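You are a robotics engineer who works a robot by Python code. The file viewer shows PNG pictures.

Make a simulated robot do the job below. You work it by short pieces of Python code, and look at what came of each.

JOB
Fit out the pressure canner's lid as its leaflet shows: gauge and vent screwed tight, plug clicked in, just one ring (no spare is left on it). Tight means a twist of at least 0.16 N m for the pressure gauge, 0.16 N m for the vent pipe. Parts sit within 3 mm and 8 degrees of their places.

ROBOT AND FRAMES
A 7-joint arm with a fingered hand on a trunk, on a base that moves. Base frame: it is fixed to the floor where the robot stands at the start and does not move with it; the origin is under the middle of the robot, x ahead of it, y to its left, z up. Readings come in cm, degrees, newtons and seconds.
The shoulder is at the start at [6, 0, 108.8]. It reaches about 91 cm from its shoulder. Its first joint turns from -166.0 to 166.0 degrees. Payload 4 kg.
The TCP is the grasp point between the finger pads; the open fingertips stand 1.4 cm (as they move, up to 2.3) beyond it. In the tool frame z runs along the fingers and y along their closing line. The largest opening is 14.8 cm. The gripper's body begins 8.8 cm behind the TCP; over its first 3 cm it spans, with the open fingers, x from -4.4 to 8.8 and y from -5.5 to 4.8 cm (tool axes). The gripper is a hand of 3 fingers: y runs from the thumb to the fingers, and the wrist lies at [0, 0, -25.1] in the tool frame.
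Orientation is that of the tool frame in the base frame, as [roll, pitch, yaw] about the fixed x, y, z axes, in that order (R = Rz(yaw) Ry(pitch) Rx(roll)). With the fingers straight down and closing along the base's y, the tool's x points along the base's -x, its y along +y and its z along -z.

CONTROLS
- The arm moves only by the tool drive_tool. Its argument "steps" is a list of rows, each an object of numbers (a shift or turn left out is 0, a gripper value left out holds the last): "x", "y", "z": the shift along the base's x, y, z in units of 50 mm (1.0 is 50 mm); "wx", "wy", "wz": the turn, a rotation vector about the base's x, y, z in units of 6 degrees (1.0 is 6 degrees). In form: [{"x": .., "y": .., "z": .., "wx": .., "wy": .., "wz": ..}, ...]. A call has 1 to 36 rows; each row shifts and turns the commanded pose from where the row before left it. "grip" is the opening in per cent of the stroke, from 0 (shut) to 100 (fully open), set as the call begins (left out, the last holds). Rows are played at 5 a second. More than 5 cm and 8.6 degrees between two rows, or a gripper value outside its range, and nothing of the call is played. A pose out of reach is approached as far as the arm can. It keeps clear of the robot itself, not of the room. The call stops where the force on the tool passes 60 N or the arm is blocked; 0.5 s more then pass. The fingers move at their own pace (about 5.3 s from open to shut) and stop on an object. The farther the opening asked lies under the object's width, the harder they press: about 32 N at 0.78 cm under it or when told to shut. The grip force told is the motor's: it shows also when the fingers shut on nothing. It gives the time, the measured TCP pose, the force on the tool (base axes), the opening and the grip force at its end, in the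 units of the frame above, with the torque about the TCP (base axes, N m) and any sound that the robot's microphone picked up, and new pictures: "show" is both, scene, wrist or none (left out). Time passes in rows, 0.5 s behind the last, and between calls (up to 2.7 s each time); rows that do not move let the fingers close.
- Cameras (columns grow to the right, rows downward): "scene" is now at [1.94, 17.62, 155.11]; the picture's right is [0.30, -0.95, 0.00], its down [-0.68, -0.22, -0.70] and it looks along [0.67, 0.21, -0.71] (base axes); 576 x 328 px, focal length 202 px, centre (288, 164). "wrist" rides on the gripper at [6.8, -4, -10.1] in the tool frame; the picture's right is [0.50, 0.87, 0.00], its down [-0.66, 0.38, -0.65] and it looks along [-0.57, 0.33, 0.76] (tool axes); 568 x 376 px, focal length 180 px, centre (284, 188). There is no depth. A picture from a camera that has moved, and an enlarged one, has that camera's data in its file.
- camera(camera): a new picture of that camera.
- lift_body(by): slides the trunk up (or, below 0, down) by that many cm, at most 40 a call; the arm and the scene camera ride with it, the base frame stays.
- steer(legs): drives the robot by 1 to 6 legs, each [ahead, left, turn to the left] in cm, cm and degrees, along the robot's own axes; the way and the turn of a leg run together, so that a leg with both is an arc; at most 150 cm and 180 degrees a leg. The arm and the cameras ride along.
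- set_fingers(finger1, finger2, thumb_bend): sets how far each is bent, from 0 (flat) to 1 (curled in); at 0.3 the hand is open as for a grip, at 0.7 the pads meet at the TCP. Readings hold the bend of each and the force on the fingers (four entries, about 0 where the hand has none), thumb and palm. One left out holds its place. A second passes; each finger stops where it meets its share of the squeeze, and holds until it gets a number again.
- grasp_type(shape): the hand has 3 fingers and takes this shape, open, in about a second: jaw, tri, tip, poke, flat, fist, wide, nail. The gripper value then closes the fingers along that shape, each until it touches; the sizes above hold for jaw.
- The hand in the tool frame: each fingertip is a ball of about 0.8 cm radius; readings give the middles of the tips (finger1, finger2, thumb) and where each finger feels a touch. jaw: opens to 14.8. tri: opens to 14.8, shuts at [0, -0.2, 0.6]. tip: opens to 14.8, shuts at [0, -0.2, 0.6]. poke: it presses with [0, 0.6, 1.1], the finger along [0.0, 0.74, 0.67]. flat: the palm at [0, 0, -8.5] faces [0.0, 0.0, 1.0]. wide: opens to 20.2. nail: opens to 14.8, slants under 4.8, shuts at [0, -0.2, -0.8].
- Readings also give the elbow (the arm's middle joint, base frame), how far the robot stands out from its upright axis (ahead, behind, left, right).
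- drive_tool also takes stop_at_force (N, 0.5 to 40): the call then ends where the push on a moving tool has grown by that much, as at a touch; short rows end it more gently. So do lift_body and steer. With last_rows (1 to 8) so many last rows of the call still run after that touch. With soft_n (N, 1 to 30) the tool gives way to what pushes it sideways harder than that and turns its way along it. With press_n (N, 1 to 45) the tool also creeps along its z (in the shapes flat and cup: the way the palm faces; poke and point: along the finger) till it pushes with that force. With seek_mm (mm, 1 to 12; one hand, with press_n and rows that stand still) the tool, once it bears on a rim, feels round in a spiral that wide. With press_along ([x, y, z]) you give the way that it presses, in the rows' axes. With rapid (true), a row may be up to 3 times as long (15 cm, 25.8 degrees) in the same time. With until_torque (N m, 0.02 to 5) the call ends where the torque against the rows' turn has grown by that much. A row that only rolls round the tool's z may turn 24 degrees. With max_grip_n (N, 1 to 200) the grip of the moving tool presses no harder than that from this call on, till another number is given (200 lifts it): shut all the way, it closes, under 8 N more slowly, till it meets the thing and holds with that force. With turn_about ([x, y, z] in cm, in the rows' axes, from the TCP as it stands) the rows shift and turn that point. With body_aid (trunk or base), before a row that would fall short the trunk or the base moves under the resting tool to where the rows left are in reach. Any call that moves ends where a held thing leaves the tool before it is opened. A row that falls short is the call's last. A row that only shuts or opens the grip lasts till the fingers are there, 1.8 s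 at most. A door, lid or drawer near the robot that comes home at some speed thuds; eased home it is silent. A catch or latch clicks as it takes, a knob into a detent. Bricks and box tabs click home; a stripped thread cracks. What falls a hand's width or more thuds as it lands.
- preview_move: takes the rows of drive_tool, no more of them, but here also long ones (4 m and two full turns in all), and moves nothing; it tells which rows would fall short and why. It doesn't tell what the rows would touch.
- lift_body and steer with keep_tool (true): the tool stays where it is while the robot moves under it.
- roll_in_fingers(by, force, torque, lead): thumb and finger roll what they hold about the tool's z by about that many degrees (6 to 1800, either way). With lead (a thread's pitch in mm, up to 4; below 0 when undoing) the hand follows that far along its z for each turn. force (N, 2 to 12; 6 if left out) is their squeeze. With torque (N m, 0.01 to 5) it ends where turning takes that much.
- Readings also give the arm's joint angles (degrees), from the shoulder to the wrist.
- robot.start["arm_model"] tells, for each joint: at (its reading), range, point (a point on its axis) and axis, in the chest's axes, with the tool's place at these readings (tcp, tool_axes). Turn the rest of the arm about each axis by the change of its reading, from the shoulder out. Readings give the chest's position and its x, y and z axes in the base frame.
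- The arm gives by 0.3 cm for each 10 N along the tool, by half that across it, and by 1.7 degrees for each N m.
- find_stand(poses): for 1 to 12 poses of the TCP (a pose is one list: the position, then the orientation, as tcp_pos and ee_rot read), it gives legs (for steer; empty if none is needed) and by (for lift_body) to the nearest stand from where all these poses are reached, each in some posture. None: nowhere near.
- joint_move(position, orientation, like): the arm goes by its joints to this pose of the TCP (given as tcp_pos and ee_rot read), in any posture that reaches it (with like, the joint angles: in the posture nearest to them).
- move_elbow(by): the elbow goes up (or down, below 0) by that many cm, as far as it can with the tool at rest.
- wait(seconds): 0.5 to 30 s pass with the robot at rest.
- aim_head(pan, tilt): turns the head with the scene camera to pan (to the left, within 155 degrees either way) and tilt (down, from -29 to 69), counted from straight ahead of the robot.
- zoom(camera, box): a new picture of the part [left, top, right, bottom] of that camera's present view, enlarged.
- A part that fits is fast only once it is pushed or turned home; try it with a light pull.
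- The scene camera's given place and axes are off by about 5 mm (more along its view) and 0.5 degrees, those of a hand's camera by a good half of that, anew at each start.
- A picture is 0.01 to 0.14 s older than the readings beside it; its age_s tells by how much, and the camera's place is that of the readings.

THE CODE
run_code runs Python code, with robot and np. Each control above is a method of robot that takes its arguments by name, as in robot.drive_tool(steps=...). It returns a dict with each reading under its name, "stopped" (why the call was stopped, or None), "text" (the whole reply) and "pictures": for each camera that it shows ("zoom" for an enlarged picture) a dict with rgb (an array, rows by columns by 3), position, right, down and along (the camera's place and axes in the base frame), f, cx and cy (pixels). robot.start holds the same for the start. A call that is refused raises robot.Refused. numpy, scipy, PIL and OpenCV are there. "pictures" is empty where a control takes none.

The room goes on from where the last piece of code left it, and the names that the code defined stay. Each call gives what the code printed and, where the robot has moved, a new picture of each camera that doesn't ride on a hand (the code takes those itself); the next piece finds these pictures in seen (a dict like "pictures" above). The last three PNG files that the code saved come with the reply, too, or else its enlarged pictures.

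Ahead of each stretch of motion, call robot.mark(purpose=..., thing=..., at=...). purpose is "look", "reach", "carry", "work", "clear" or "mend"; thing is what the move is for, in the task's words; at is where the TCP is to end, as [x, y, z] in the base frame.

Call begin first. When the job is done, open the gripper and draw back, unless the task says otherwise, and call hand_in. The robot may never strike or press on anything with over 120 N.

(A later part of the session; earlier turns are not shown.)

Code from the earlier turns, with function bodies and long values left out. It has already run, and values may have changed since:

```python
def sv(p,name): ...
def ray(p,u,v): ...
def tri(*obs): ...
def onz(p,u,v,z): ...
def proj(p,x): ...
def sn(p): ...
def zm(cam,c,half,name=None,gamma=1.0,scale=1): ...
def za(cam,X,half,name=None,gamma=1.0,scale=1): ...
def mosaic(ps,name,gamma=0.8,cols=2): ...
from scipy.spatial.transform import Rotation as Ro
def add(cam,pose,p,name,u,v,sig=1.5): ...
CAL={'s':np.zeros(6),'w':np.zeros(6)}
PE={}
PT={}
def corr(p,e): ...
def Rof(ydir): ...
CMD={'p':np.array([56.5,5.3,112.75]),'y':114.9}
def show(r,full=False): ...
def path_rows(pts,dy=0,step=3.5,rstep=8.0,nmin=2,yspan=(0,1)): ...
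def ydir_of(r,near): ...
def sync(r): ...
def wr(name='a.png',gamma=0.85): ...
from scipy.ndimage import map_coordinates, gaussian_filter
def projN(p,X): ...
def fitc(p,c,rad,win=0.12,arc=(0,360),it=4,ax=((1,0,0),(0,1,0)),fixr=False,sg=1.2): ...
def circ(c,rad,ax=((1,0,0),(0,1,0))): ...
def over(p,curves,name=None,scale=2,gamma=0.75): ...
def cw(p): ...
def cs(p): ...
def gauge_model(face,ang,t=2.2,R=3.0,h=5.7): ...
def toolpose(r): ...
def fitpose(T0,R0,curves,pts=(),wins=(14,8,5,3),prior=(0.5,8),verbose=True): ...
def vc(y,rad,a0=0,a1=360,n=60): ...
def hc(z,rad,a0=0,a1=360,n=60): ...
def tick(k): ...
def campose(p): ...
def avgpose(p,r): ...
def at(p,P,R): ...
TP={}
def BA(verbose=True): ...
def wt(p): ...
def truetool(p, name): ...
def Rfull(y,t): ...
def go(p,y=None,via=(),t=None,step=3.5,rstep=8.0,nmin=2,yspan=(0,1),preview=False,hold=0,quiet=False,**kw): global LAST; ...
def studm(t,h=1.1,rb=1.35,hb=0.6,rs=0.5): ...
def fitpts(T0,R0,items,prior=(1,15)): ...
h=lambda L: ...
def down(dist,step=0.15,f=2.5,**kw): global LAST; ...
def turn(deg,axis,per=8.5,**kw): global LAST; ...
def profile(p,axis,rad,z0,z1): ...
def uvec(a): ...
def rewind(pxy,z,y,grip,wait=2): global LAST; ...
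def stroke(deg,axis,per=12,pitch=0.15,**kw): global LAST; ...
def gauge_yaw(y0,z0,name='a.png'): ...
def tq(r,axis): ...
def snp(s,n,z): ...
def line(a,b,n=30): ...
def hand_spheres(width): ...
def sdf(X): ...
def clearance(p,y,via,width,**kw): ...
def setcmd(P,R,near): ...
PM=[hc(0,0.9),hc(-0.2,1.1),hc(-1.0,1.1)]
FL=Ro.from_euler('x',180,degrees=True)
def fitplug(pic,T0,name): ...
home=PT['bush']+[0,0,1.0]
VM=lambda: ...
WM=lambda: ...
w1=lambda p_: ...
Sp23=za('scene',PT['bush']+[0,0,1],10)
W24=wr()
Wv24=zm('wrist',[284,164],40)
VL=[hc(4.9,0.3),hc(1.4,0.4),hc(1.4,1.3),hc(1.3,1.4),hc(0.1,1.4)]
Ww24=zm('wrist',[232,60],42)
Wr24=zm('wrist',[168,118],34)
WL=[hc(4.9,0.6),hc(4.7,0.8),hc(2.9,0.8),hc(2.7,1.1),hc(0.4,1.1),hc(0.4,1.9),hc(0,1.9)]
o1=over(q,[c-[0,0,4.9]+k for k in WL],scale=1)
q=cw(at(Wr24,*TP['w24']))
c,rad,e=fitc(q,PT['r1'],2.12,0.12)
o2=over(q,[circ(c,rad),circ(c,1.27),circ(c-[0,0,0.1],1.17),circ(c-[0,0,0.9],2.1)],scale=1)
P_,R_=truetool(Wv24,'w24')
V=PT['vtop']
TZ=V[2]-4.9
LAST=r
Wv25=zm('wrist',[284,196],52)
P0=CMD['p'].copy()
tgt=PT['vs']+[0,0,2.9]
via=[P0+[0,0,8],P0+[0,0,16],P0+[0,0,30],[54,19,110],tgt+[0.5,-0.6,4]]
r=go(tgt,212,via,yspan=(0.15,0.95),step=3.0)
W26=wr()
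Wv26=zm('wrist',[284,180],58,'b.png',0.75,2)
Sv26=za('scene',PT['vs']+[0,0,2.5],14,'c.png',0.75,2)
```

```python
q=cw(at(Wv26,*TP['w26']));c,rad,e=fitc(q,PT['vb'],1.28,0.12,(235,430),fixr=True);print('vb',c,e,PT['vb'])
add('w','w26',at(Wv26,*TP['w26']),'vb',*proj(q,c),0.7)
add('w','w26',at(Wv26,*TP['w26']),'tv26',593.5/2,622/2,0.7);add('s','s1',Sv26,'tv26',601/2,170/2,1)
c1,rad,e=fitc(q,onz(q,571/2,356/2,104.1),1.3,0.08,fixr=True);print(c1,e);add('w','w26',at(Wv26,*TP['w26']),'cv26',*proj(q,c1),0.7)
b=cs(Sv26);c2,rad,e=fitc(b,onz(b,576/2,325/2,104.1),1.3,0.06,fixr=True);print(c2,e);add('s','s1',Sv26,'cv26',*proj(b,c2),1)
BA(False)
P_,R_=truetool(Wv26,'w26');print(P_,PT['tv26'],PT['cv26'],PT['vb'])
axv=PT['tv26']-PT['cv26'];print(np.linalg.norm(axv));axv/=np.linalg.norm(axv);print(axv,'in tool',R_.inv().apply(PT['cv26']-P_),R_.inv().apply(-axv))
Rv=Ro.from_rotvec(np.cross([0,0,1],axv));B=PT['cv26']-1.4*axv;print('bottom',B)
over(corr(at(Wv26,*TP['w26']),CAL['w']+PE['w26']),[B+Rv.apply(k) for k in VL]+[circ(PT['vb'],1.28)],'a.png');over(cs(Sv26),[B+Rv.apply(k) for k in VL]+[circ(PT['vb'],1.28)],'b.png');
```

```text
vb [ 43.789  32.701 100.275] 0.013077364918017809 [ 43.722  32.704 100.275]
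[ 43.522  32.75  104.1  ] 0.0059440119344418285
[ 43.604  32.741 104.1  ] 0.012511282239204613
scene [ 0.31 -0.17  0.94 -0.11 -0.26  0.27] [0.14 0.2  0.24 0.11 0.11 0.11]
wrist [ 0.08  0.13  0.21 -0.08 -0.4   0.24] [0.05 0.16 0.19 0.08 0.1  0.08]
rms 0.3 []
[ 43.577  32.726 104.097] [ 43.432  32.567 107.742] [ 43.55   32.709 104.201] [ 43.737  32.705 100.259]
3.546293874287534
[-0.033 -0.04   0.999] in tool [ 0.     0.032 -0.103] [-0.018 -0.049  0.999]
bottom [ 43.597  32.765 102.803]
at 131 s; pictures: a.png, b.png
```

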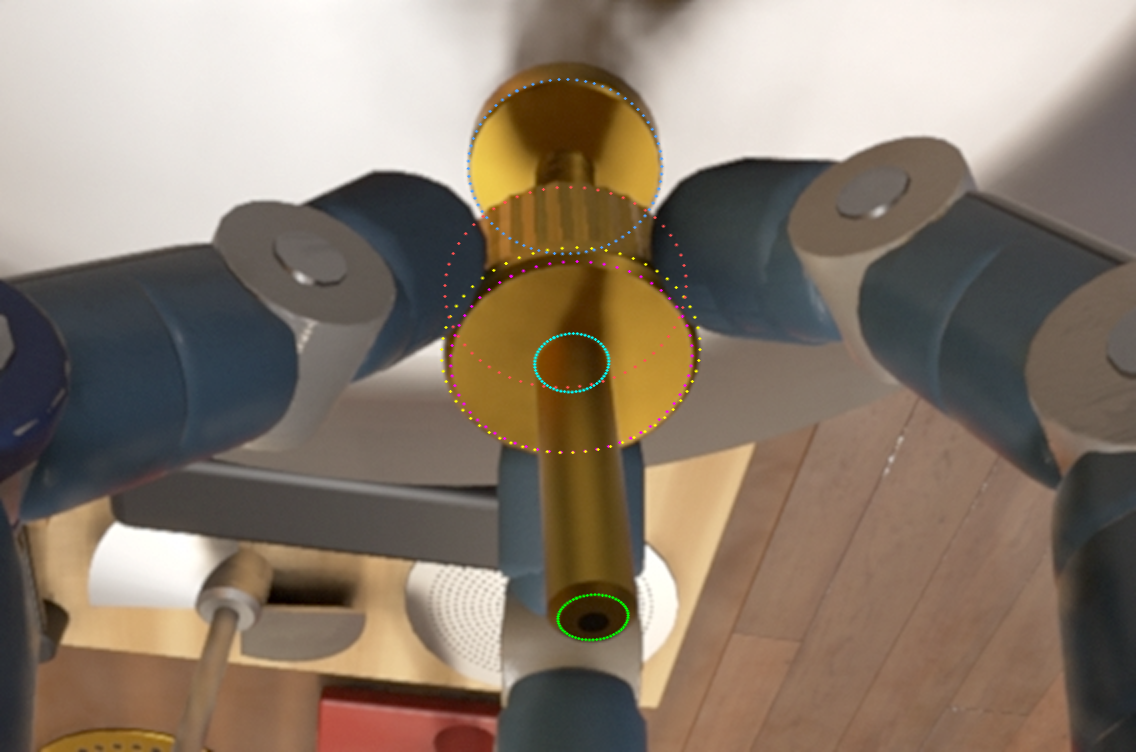

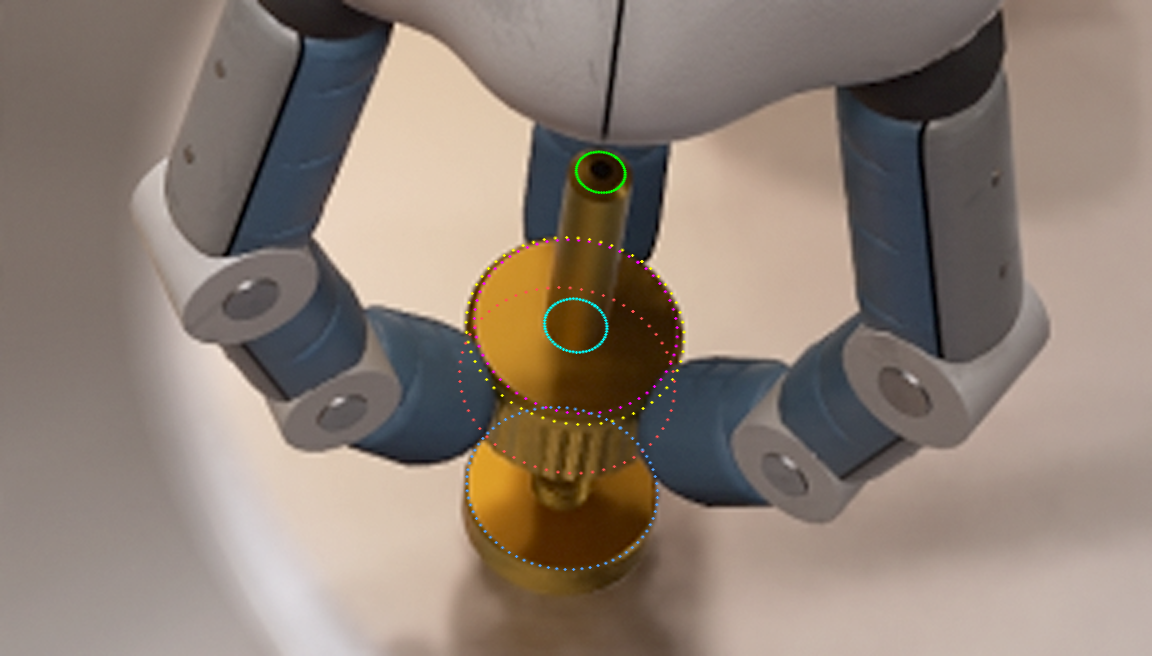

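```python
VS=np.array([43.73,32.705]);av=R_.inv().apply(-axv);BT=R_.inv().apply(B-P_)
setcmd(P_,R_,212);tv=np.cross(av,[0,0,1])
tgt=np.r_[VS,101.8]-Rfull(212,tv).apply(BT)
r=go(tgt,212,t=tv,step=0.6)
Sv27=za('scene',PT['vs']+[0,0,2.0],14);Wv27=zm('wrist',[284,180],58)
over(cw(at(Wv27,*avgpose(Wv27,r))),[np.r_[VS,101.8]+k for k in VL]+[circ(PT['vb'],1.28)],'a.png');over(cs(Sv27),[np.r_[VS,101.8]+k for k in VL]+[circ(PT['vb'],1.28)],'b.png');
r=down(1.3,0.15,2.5)
Sv28=za('scene',PT['vs']+[0,0,2.0],14);over(cs(Sv28),[np.r_[VS,100.8]+k for k in VL]+[circ(PT['vb'],1.28)],'c.png');
```

```text
time: 132.1 | tcp_pos: [43.73, 32.64, 103.05] | ee_rot: [177.5, -0.5, -57.7] | contact_force: [-0.9, 0.4, 0.2] | moment: [-0.01, -0.03, -0.01] | width: 2.52 | grasp_force: 8.5 | bend: [0.64, 0.64, 0.63] | finger forces: [7.6, 7.5, 0.0, 0.0, 5.8, 0.0] | fingertips: [[1.76, 0.99, 0.62], [-1.69, 0.94, 0.53], [-0.03, -1.96, 0.45]] | touch: [[1.27, 0.8, 0.46], [-1.21, 0.83, 0.46], [0.0, -1.26, 0.41]] | joint angles: [-11.6, 13.0, 24.7, 107.7, -5.2, 63.1, -148.8] | joints allow a turn about the tool's z of: [330.0, -80.0]
time: 134.4 | tcp_pos: [43.76, 32.82, 102.04] | ee_rot: [177.5, -0.6, -57.7] | contact_force: [-0.2, -0.4, 0.8] | moment: [-0.03, 0.02, 0.03] | width: 2.52 | grasp_force: 9.9 | bend: [0.64, 0.64, 0.63] | finger forces: [9.8, 9.5, 0.0, 0.0, 6.5, 0.1] | fingertips: [[1.73, 0.93, 0.56], [-1.69, 0.94, 0.53], [-0.06, -1.81, 0.47]] | touch: [[1.17, 0.78, 0.54], [-1.17, 0.75, 0.42], [0.02, -1.28, 0.43]] | joint angles: [-11.8, 13.8, 24.7, 108.7, -5.6, 61.4, -148.4] | joints allow a turn about the tool's z of: [330.0, -30.0] | stopped in row 9: the force on the tool changed by as much as was asked; the commanded pose now lies on the row's line, as far along as the tool got
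stopped in row 9: the force on the tool changed by as much as was asked; the commanded pose now lies on the row's line, as far along as the tool got
at 134 s; pictures: scene, a.png, b.png, c.png
```

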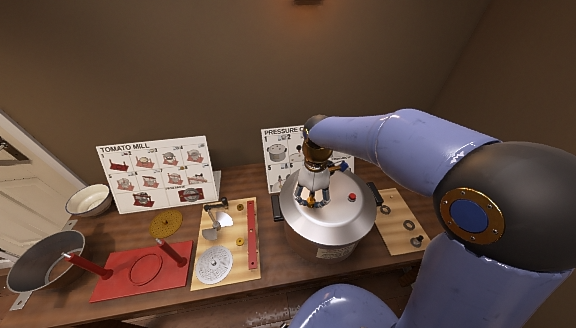

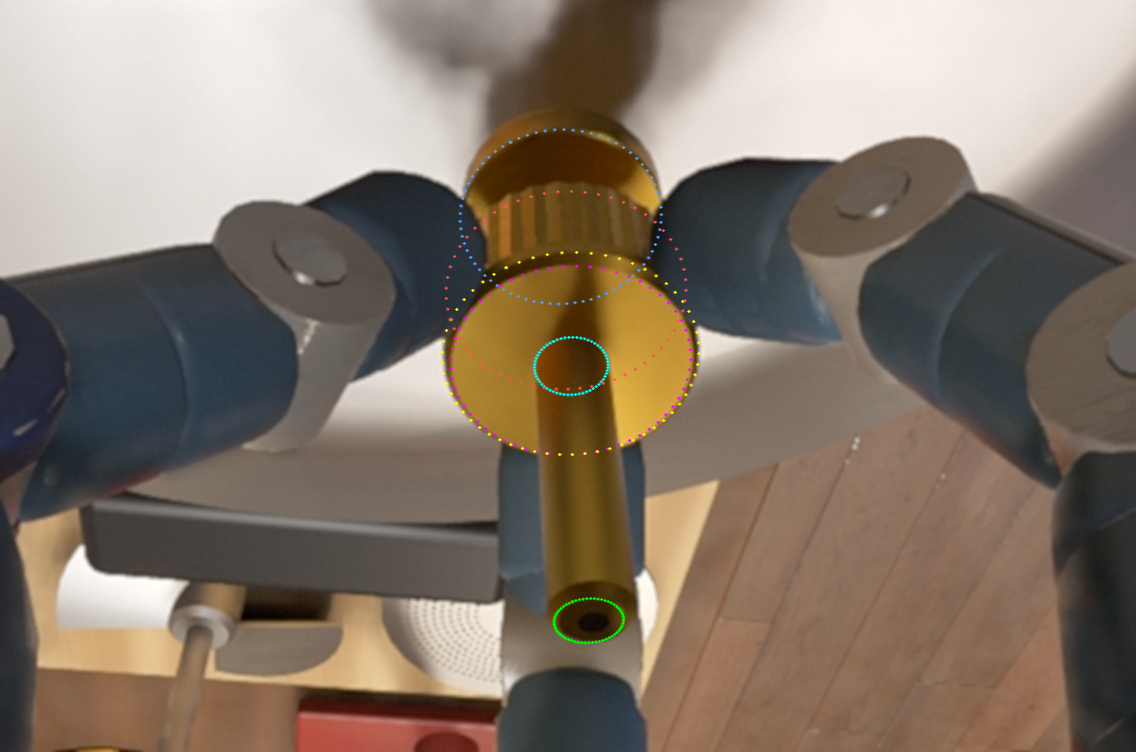

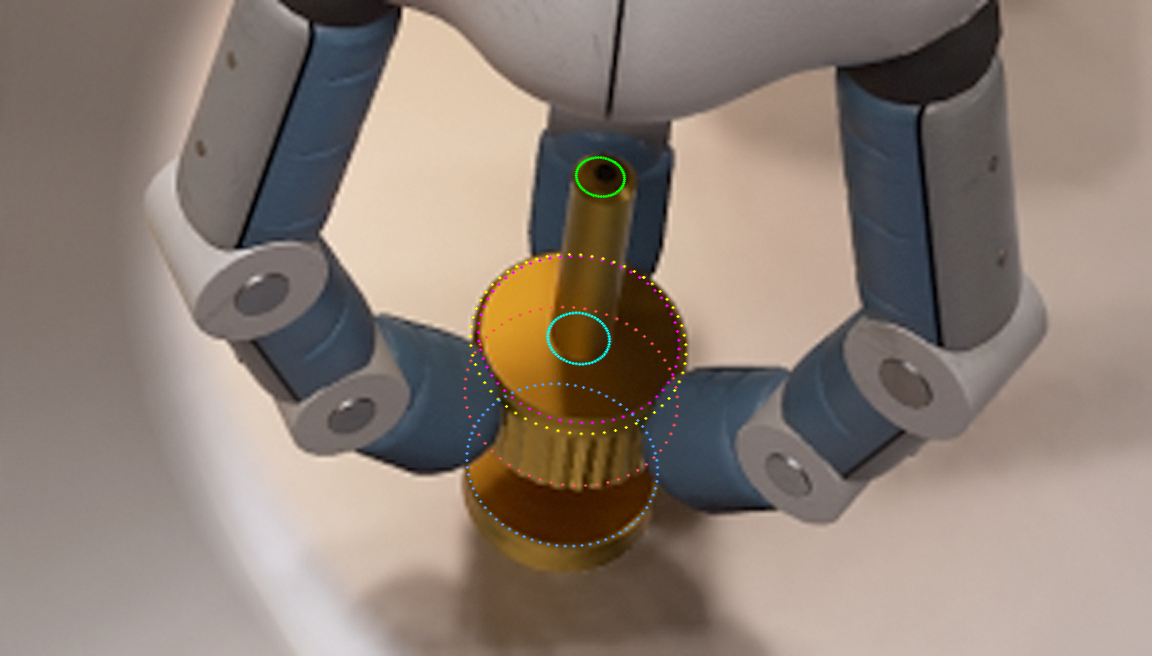

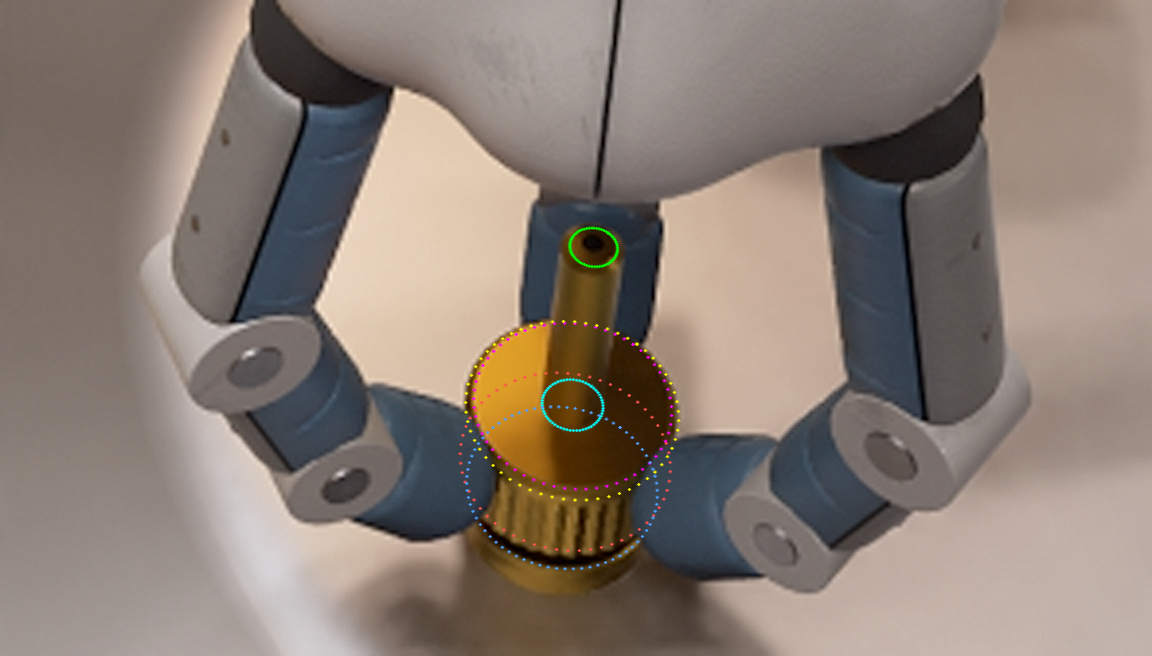

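```python
robot.mark(purpose='work',thing='vent pipe',at=[43.7,32.7,101.6])
def vent_z(name=None):
    s_=za('scene',np.r_[VS,103],11);b=cs(s_)
    g=gaussian_filter(b['rgb'][...,0].astype(float),2.5)
    zs=np.arange(104.9,106.1,0.005);uv=projN(b,np.c_[np.tile(VS,(len(zs),1)),zs])-0.5
    v=map_coordinates(g,[uv[:,1],uv[:,0]],order=3);z=zs[v.argmin()]-4.93
    if name: over(b,[np.r_[VS,z]+k for k in VL]+[circ(PT['vb'],1.28)],name)
    return round(float(z),3)
print('z',vent_z())
AXV=CMD['p'][:2]+Rfull(CMD['y'],CMD['t']).apply(BT)[:2];print(AXV)
r=turn(-306,AXV,press_n=2,press_along=[0,0,-1],until_torque=0.14)
print('z',vent_z('b.png'));zm('wrist',[284,180],58,'a.png',0.75,2);
```

```text
z 100.85
[43.73  32.705]
time: 142.1 | tcp_pos: [43.66, 32.72, 101.96] | ee_rot: [177.3, -0.6, -4.1] | contact_force: [-3.3, 2.3, 2.4] | moment: [0.04, -0.01, 0.0] | width: 2.62 | grasp_force: 12.4 | bend: [0.65, 0.64, 0.63] | finger forces: [10.6, 11.7, 0.0, 0.1, 10.1, 0.1] | fingertips: [[1.62, 0.88, 0.47], [-1.69, 0.94, 0.53], [-0.06, -1.81, 0.47]] | touch: [[1.15, 0.68, 0.5], [-1.25, 0.82, 0.41], [-0.03, -1.33, 0.5]] | joint angles: [-41.1, 12.6, -7.3, 109.3, -0.2, 60.3, 153.3] | joints allow a turn about the tool's z of: [20.0, -360.0]
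CMD {'p': array([ 43.734,  32.731, 101.96 ]), 'y': -94, 't': array([-0.049,  0.018,  0.   ])}
z 100.985
at 142 s; pictures: scene, b.png, a.png
```

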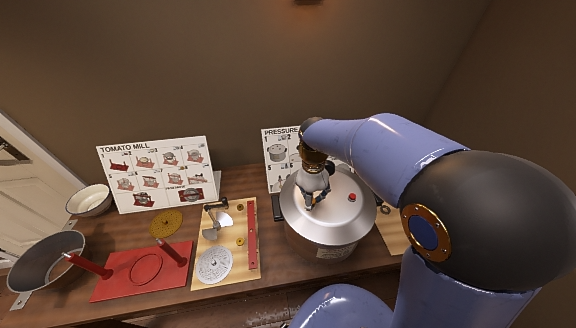

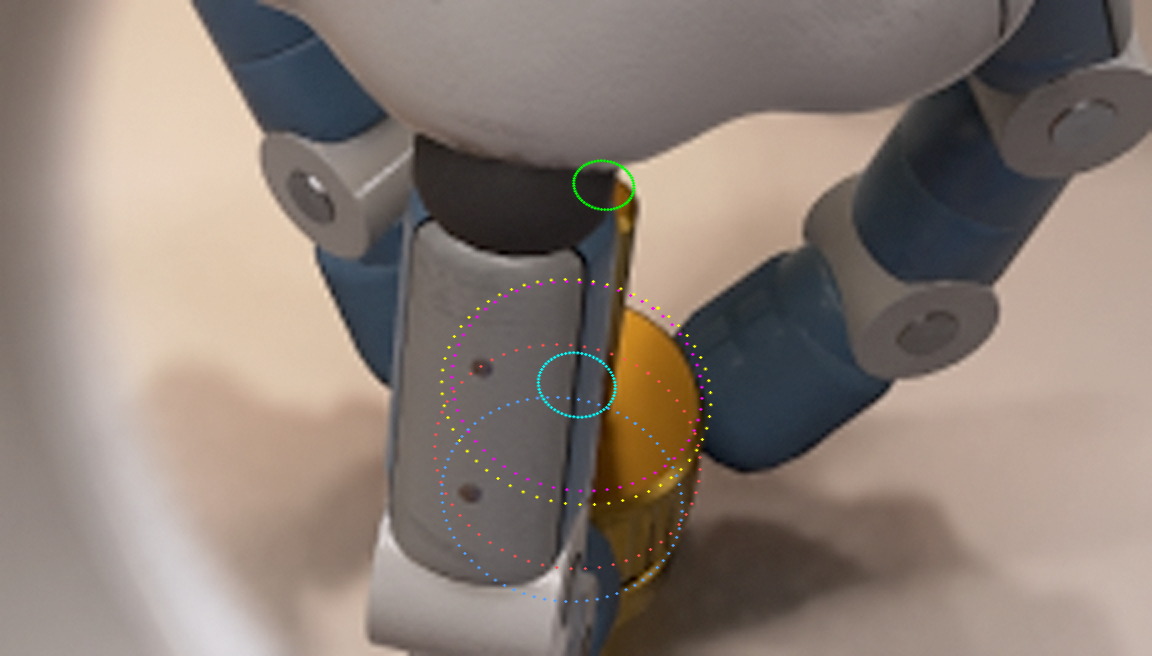

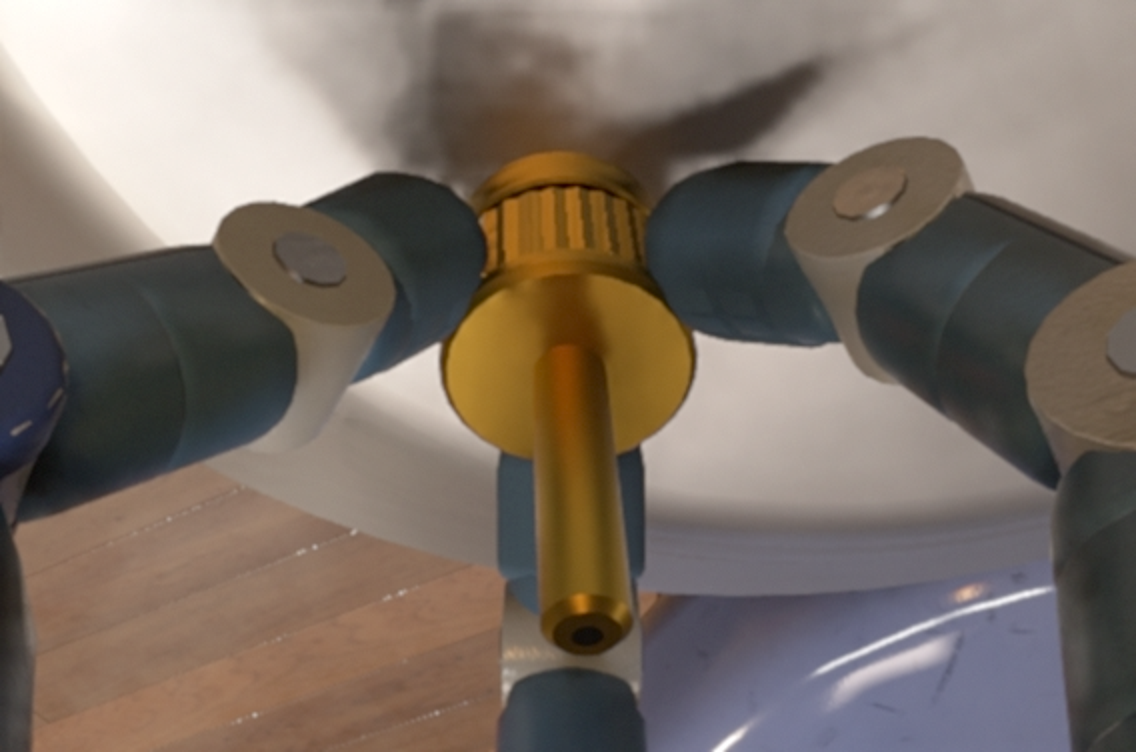

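```python
def resync():
    P,R=avgpose(wr(None),LAST);return P
CMD['p'][2]=resync()[2]-0.06
r=rewind(VS,102.05,212,27,wait=1)
print('z',vent_z('b.png'),resync());zm('wrist',[284,180],58,'a.png',0.75,2);
```

```text
time: 147.0 | tcp_pos: [43.8, 32.71, 102.08] | ee_rot: [-179.9, 0.3, -58.0] | contact_force: [-0.7, -1.0, 0.3] | moment: [0.02, 0.0, -0.02] | width: 3.98 | grasp_force: 0.0 | bend: [0.59, 0.59, 0.59] | finger forces: [0.1, 0.0, 0.1, 0.1, 0.0, 0.0] | fingertips: [[2.41, 1.48, 0.65], [-2.37, 1.38, 0.59], [-0.11, -2.75, 0.58]] | joint angles: [-7.4, 12.3, 29.5, 111.2, -6.9, 58.0, -147.0] | joints allow a turn about the tool's z of: [330.0, -30.0]
z 100.635 [ 43.873  32.76  102.098]
at 147 s; pictures: scene, b.png, a.png
```

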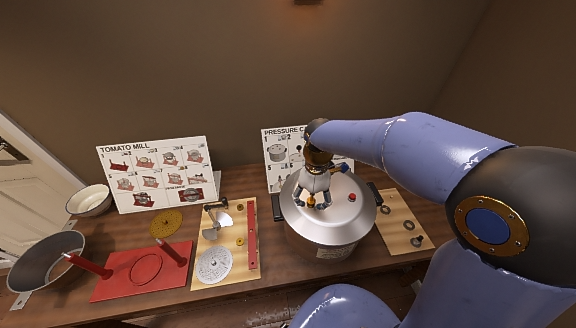

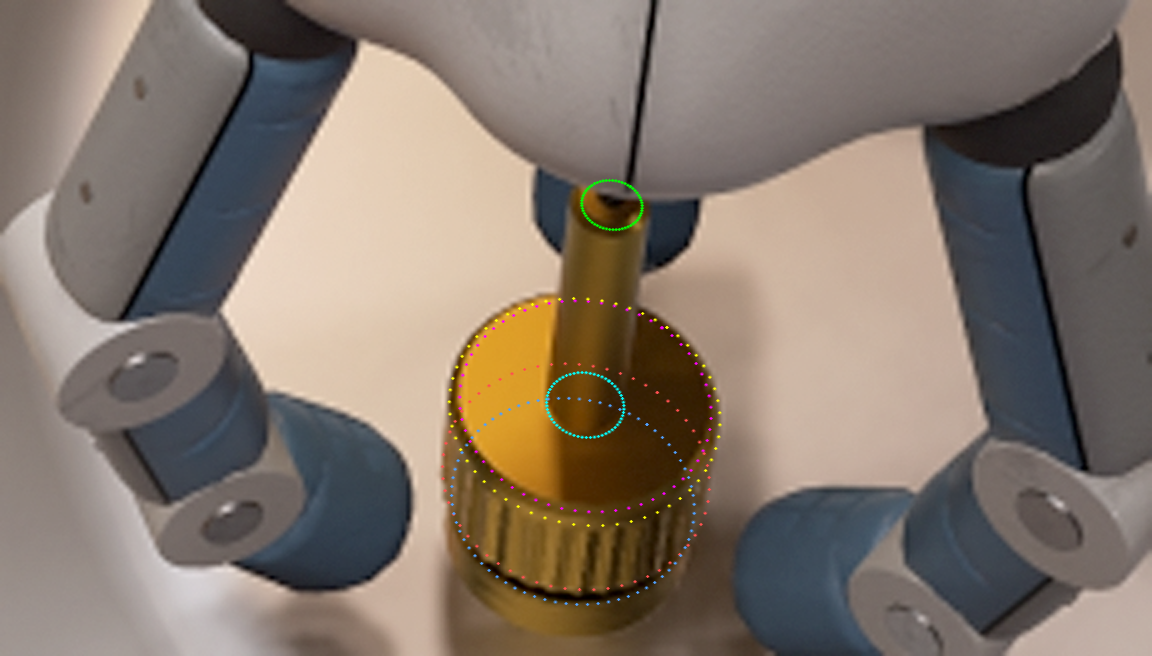

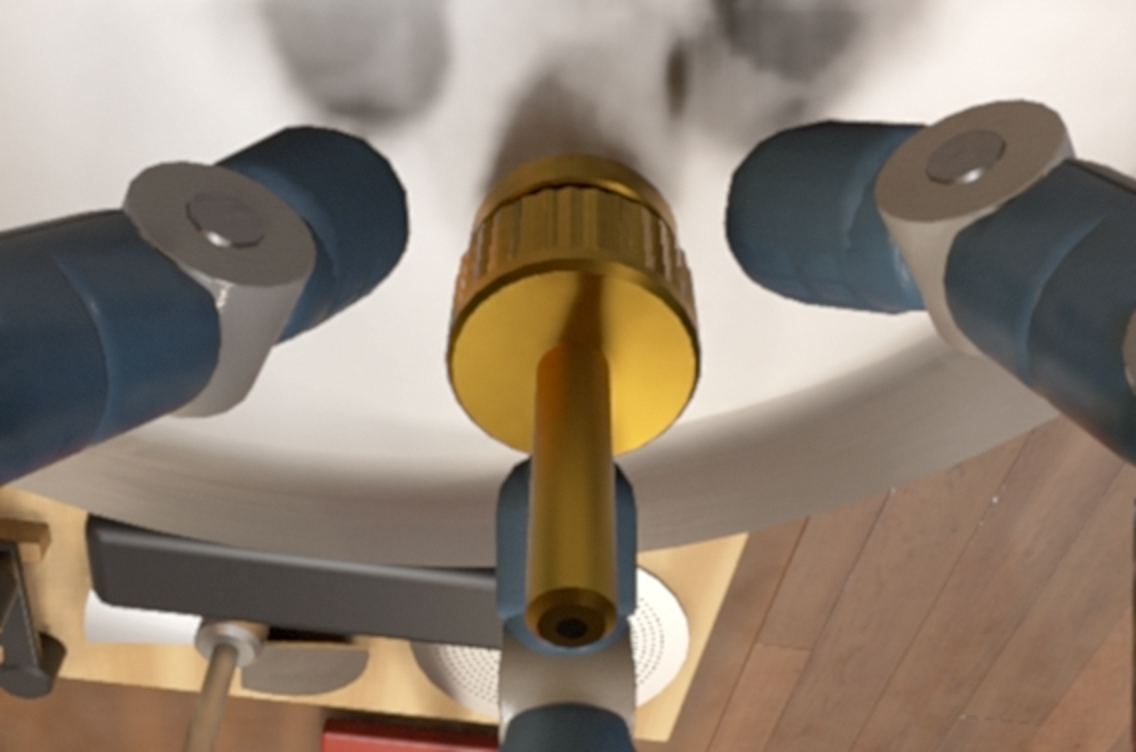

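```python
def vent_z(name=None,pic=None):
    s_=pic or za('scene',np.r_[VS,102],10);b=cs(s_)
    im=gaussian_filter(b['rgb'].astype(float),(1,1,0));best=[]
    th=np.radians(np.linspace(0,360,120))
    for z in np.arange(100.1,101.0,0.005):
        v=[]
        for rr in (1.27,1.33):
            uv=projN(b,np.c_[VS[0]+rr*np.cos(th),VS[1]+rr*np.sin(th),0*th+z+1.4])-0.5
            v.append(map_coordinates(im[...,0],[uv[:,1],uv[:,0]],order=1))
        best.append((np.abs(v[0]-v[1]).mean(),z))
    z=max(best)[1]
    if name: over(b,[np.r_[VS,z]+k for k in VL]+[circ(PT['vb'],1.28)],name)
    return round(float(z),3)
print('start',vent_z(pic=Sv28),'now',vent_z())
CMD['p'][:2]+=[0.07,0.03]
for k in range(2):
    r=go(np.r_[VS,CMD['p'][2]],nmin=1,hold=2,grip=0,max_grip_n=12)
    r=turn(-105-CMD['y'],CMD['p'][:2].copy(),per=20,press_n=2,until_torque=0.14)
    if r['stopped']: break
    CMD['p'][2]=resync()[2]-0.06
    r=rewind(VS,101.92-0.11*k,215,27,wait=1)
    print('z',vent_z('b.png'),resync())
    if r['stopped']: break
zm('wrist',[284,180],58,'a.png',0.75,2);
```

```text
start 100.86 now 100.75
time: 149.1 | tcp_pos: [43.84, 32.62, 101.88] | ee_rot: [-180.0, 0.1, -58.2] | contact_force: [1.4, 0.2, -0.5] | mean force: [0.46, 0.54, 0.35] | moment: [0.02, 0.02, -0.04] | width: 2.31 | grasp_force: 10.3 | bend: [0.64, 0.64, 0.64] | finger forces: [7.8, 9.5, 0.0, 0.0, 9.7, 0.1] | fingertips: [[1.64, 1.0, 0.51], [-1.67, 1.01, 0.59], [0.03, -1.8, 0.57]] | touch: [[1.12, 0.71, 0.43], [-1.26, 0.73, 0.45], [-0.06, -1.33, 0.52]] | joint angles: [-7.4, 12.3, 29.5, 111.3, -6.9, 58.0, -146.8] | joints allow a turn about the tool's z of: [330.0, -30.0]
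time: 152.7 | tcp_pos: [43.8, 32.7, 101.71] | ee_rot: [-179.7, 0.4, -15.2] | contact_force: [-0.4, 3.3, 3.3] | moment: [0.08, 0.03, 0.02] | width: 2.25 | grasp_force: 12.3 | bend: [0.65, 0.64, 0.64] | finger forces: [8.9, 13.3, 0.1, 0.0, 13.6, 0.0] | fingertips: [[1.5, 0.99, 0.44], [-1.67, 1.01, 0.59], [0.03, -1.8, 0.57]] | touch: [[1.1, 0.66, 0.54], [-1.3, 0.72, 0.46], [-0.12, -1.31, 0.6]] | joint angles: [-39.3, 11.1, -6.7, 111.5, 2.1, 57.3, 161.7] | joints allow a turn about the tool's z of: [10.0, -360.0]
CMD {'p': array([ 43.73 ,  32.705, 101.71 ]), 'y': -105, 't': array([0., 0., 0.])}
time: 157.6 | tcp_pos: [43.74, 32.7, 101.92] | ee_rot: [-179.6, 0.2, -54.9] | contact_force: [-0.4, 0.0, 0.6] | moment: [0.0, -0.03, -0.03] | width: 3.94 | grasp_force: 0.0 | bend: [0.59, 0.59, 0.6] | finger forces: [0.0, 0.0, 0.1, 0.1, 0.0, 0.0] | fingertips: [[2.43, 1.42, 0.55], [-2.4, 1.39, 0.55], [0.1, -2.85, 0.63]] | joint angles: [-5.2, 12.5, 32.0, 111.6, -7.7, 57.7, -149.5] | joints allow a turn about the tool's z of: [330.0, -70.0]
z 100.645 [ 43.774  32.683 101.894]
time: 159.2 | tcp_pos: [43.85, 32.65, 101.66] | ee_rot: [180.0, 0.2, -54.9] | contact_force: [-0.9, 0.9, -0.5] | mean force: [-0.36, 0.58, 0.17] | moment: [-0.01, 0.03, 0.04] | width: 2.2 | grasp_force: 8.8 | bend: [0.64, 0.63, 0.64] | finger forces: [6.6, 9.2, 0.1, 0.0, 8.7, 0.0] | fingertips: [[1.58, 0.87, 0.47], [-1.74, 1.06, 0.57], [-0.01, -1.8, 0.62]] | touch: [[1.14, 0.71, 0.55], [-1.28, 0.69, 0.59], [-0.21, -1.25, 0.61]] | joint angles: [-5.3, 12.7, 31.9, 111.5, -7.7, 57.8, -149.4] | joints allow a turn about the tool's z of: [330.0, -70.0]
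time: 162.9 | tcp_pos: [43.83, 32.79, 101.72] | ee_rot: [179.9, 0.2, -15.1] | contact_force: [0.6, -0.8, 0.6] | moment: [-0.01, 0.03, 0.0] | width: 2.15 | grasp_force: 8.5 | bend: [0.65, 0.64, 0.64] | finger forces: [9.8, 13.7, 0.0, 0.0, 12.4, 0.0] | fingertips: [[1.47, 0.87, 0.47], [-1.71, 0.97, 0.74], [0.01, -1.91, 0.57]] | touch: [[0.98, 0.76, 0.48], [-1.45, 0.6, 0.67], [-0.1, -1.44, 0.59]] | joint angles: [-38.5, 11.3, -5.6, 111.5, 1.5, 57.4, 162.4] | joints allow a turn about the tool's z of: [10.0, -360.0]
CMD {'p': array([ 43.73 ,  32.705, 101.72 ]), 'y': -105, 't': array([0., 0., 0.])}
time: 167.8 | tcp_pos: [43.75, 32.59, 101.71] | ee_rot: [179.8, 0.1, -54.5] | contact_force: [0.0, -0.5, 0.3] | moment: [0.0, 0.01, 0.01] | width: 4.1 | grasp_force: 0.1 | bend: [0.6, 0.59, 0.59] | finger forces: [0.0, 0.0, 0.1, 0.0, 0.1, 0.1] | fingertips: [[2.39, 1.42, 0.54], [-2.43, 1.38, 0.58], [0.05, -2.84, 0.63]] | joint angles: [-4.0, 13.2, 33.5, 111.3, -8.3, 58.1, -149.2] | joints allow a turn about the tool's z of: [330.0, -70.0]
z 100.52 [ 43.754  32.654 101.794]
at 168 s; pictures: scene, b.png, a.png
```

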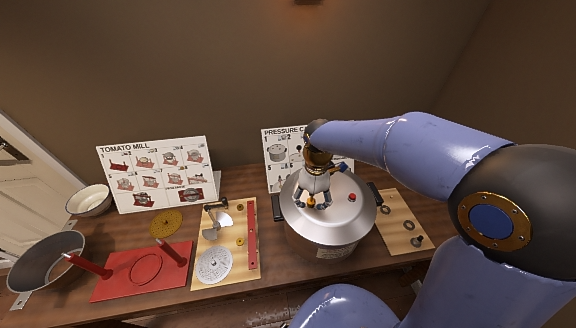

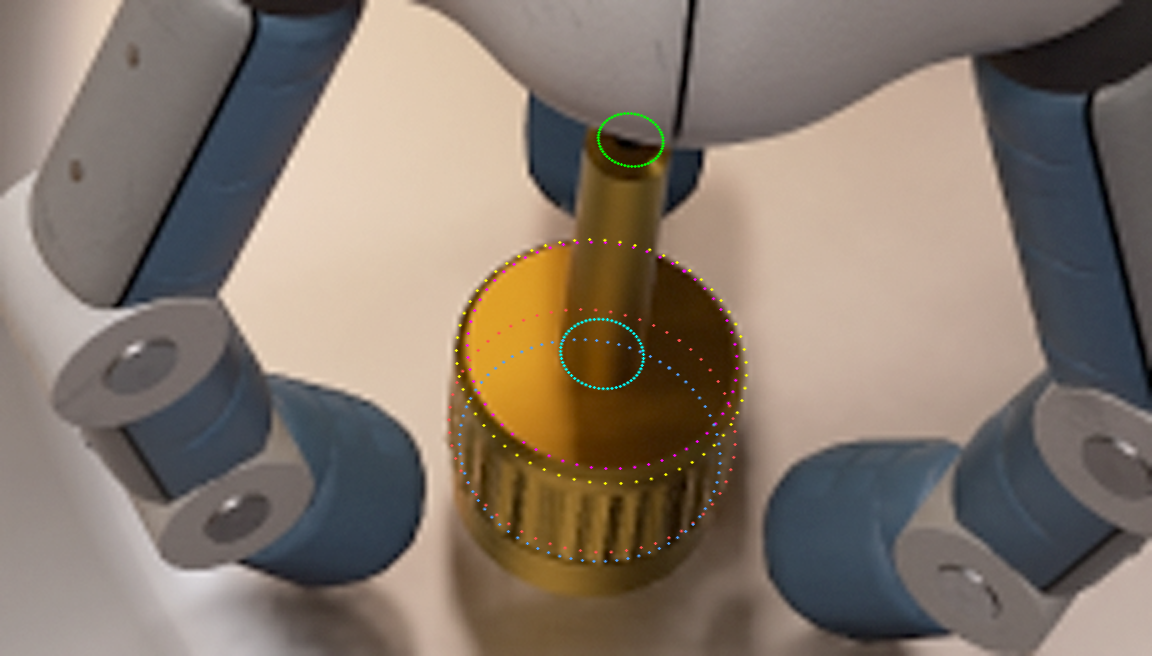

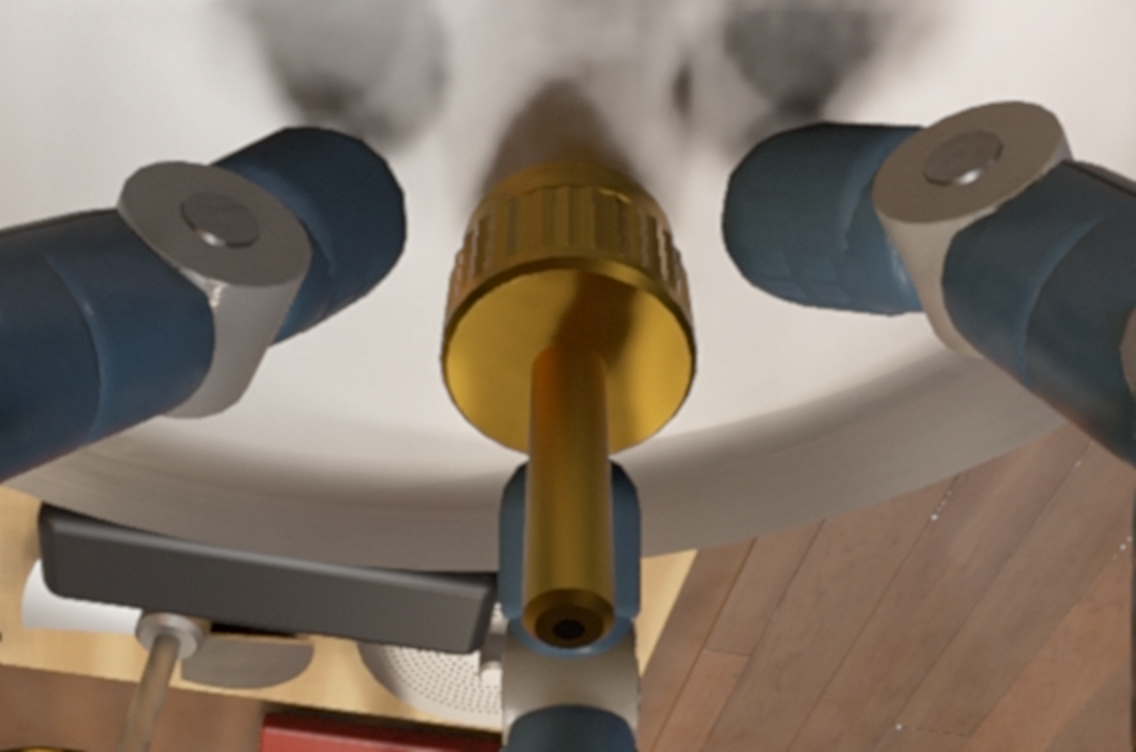

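```python
r=robot.drive_tool(steps=[{'x':0}]*2,grip=0,max_grip_n=12);LAST=r
r=turn(-105-CMD['y'],CMD['p'][:2].copy(),per=20,press_n=2,until_torque=0.14)
if not r['stopped']:
    CMD['p'][2]=resync()[2]-0.06
    r=rewind(VS+[0,0.02],101.70,215,27,wait=1)
    print('z',vent_z('b.png'),resync())
    if not r['stopped']:
        r=robot.drive_tool(steps=[{'x':0}]*3,grip=0,max_grip_n=18);LAST=r;show(r)
        r=turn(-105-CMD['y'],CMD['p'][:2].copy(),per=9,press_n=2,until_torque=0.13)
zm('wrist',[284,180],58,'a.png',0.75,2);
```

```text
time: 173.6 | tcp_pos: [43.75, 32.74, 101.45] | ee_rot: [-179.7, 0.5, -15.0] | contact_force: [-1.7, 2.1, 2.7] | moment: [0.05, 0.06, 0.04] | width: 2.49 | grasp_force: 11.6 | bend: [0.65, 0.64, 0.63] | finger forces: [9.2, 13.2, 0.0, 0.0, 10.5, 0.0] | fingertips: [[1.52, 1.03, 0.48], [-1.73, 0.86, 0.63], [-0.06, -1.96, 0.43]] | touch: [[1.08, 0.64, 0.44], [-1.33, 0.7, 0.66], [-0.04, -1.31, 0.59]] | joint angles: [-37.9, 11.3, -5.1, 111.8, 1.7, 56.8, 162.0] | joints allow a turn about the tool's z of: [10.0, -360.0]
CMD {'p': array([ 43.73 ,  32.705, 101.45 ]), 'y': -105, 't': array([0., 0., 0.])}
time: 178.6 | tcp_pos: [43.82, 32.71, 101.71] | ee_rot: [179.8, 0.1, -54.6] | contact_force: [0.1, -0.2, 0.1] | moment: [0.0, 0.01, -0.02] | width: 3.84 | grasp_force: 0.1 | bend: [0.59, 0.59, 0.6] | finger forces: [0.0, 0.1, 0.1, 0.0, 0.0, 0.0] | fingertips: [[2.42, 1.33, 0.56], [-2.4, 1.35, 0.61], [0.09, -2.76, 0.54]] | joint angles: [-3.4, 13.2, 34.2, 111.4, -8.5, 57.9, -149.0] | joints allow a turn about the tool's z of: [330.0, -70.0]
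z 100.43 [ 43.848  32.673 101.716]
time: 180.2 | tcp_pos: [43.8, 32.73, 101.58] | ee_rot: [180.0, 0.2, -54.8] | contact_force: [1.9, 2.0, 0.0] | mean force: [0.62, 0.81, 0.24] | moment: [0.06, -0.01, -0.05] | width: 2.05 | grasp_force: 18.0 | bend: [0.65, 0.64, 0.65] | finger forces: [15.1, 16.3, 0.0, 0.0, 18.1, 0.0] | fingertips: [[1.55, 0.85, 0.51], [-1.66, 1.04, 0.58], [0.01, -1.7, 0.56]] | touch: [[1.12, 0.69, 0.51], [-1.33, 0.97, 0.64], [0.02, -1.19, 0.62]] | joint angles: [-3.4, 13.3, 34.1, 111.5, -8.5, 57.8, -148.8] | joints allow a turn about the tool's z of: [330.0, -70.0]
time: 184.9 | tcp_pos: [43.58, 32.68, 101.58] | ee_rot: [-179.6, 0.4, 134.4] | contact_force: [-1.4, -0.2, 0.2] | moment: [0.0, -0.01, 0.11] | width: 2.03 | grasp_force: 18.6 | bend: [0.64, 0.64, 0.65] | finger forces: [19.7, 17.9, 0.1, 0.1, 18.2, 0.1] | fingertips: [[1.65, 0.8, 0.57], [-1.57, 1.12, 0.57], [0.03, -1.57, 0.59]] | touch: [[1.24, 0.69, 0.49], [-1.04, 0.83, 0.59], [0.05, -1.24, 0.52]] | joint angles: [-23.0, 11.6, 12.4, 111.5, -3.3, 57.7, 17.6] | joints allow a turn about the tool's z of: [160.0, -240.0] | stopped in row 21: the torque grew by the amount asked; the commanded pose is now the measured one
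CMD {'p': array([ 43.73 ,  32.725, 101.58 ]), 'y': 44.400000000000006, 't': array([0., 0., 0.])}
at 185 s; pictures: scene, b.png, a.png
```

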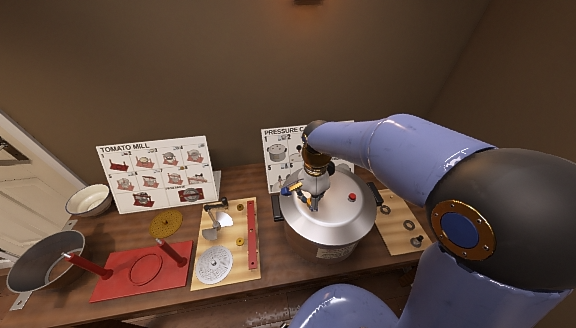

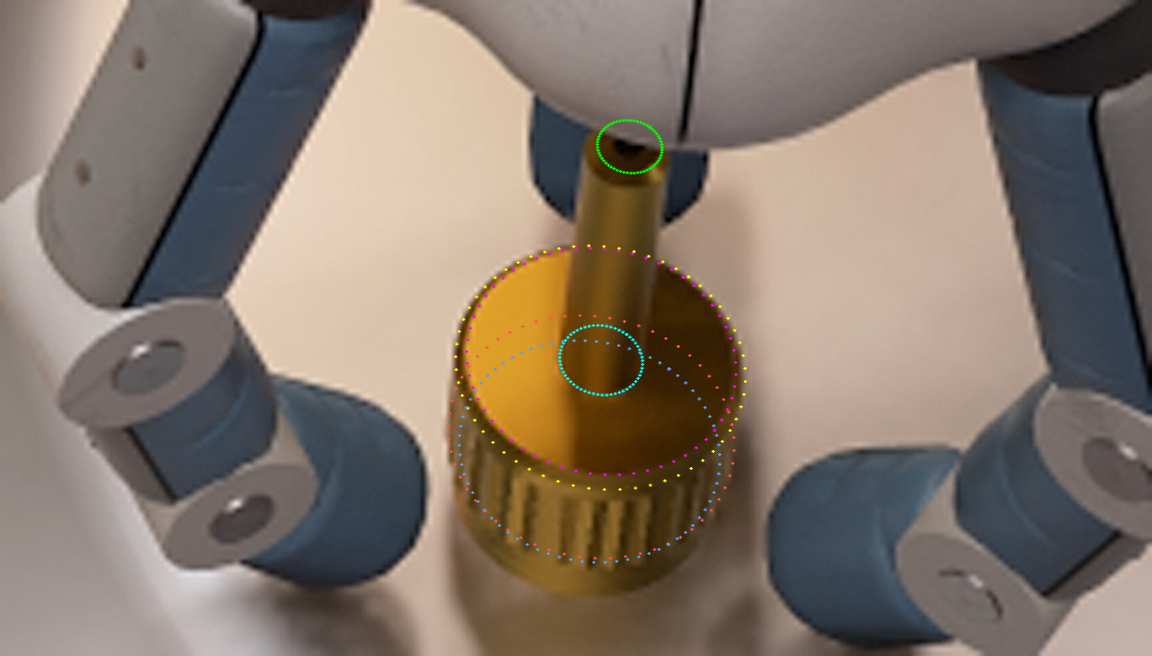

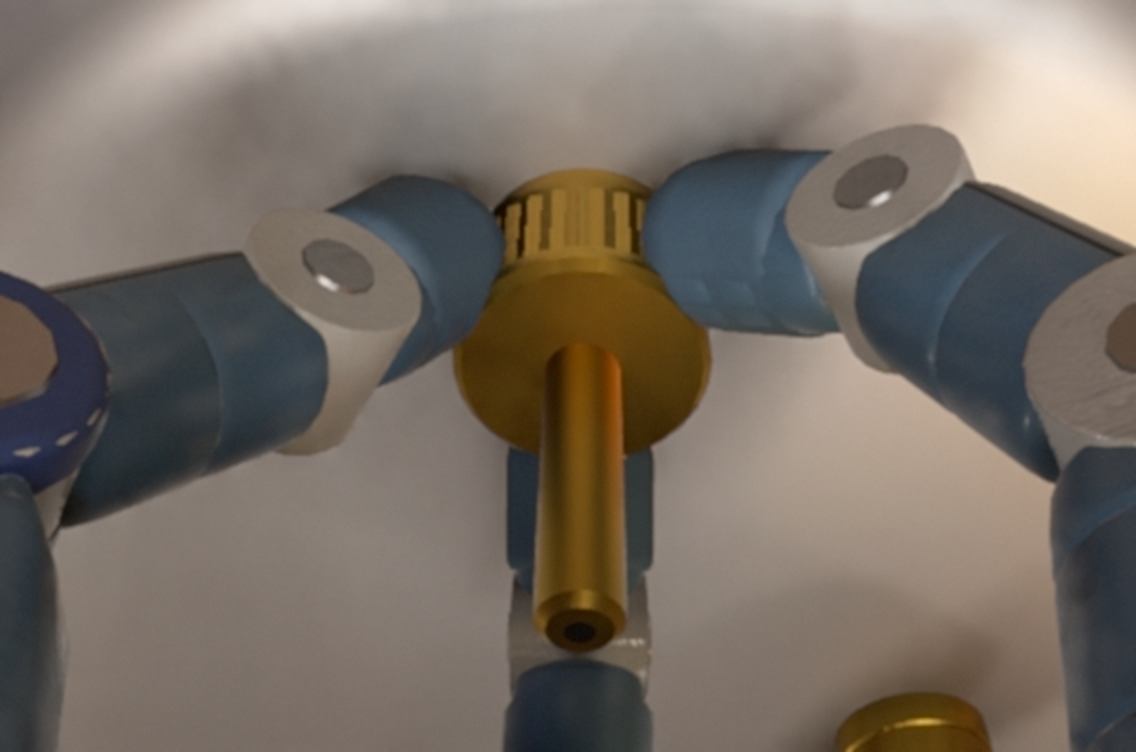

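```python
r=turn(-40,CMD['p'][:2].copy(),per=2,until_torque=0.15);print(tq(r,VS))
zm('wrist',[284,180],58,'a.png',0.75,2);
```

```text
time: 186.3 | tcp_pos: [43.53, 32.69, 101.57] | ee_rot: [-179.5, 0.7, 128.6] | contact_force: [-1.4, -1.7, 0.1] | moment: [0.0, -0.02, 0.23] | width: 2.01 | grasp_force: 18.2 | bend: [0.64, 0.64, 0.65] | finger forces: [20.6, 17.8, 0.1, 0.1, 17.5, 0.0] | fingertips: [[1.65, 0.8, 0.57], [-1.64, 1.06, 0.6], [0.03, -1.57, 0.59]] | touch: [[1.24, 0.78, 0.53], [-1.26, 0.81, 0.57], [0.03, -1.1, 0.38]] | joint angles: [-23.7, 11.6, 11.7, 111.5, -3.3, 57.8, 23.4] | joints allow a turn about the tool's z of: [150.0, -250.0] | stopped in row 4: the torque grew by the amount asked; the commanded pose is now the measured one
CMD {'p': array([ 43.73 ,  32.725, 101.58 ]), 'y': 38.599999999999994, 't': array([0., 0., 0.])}
0.23318999999999993
at 186 s; pictures: scene, a.png
```

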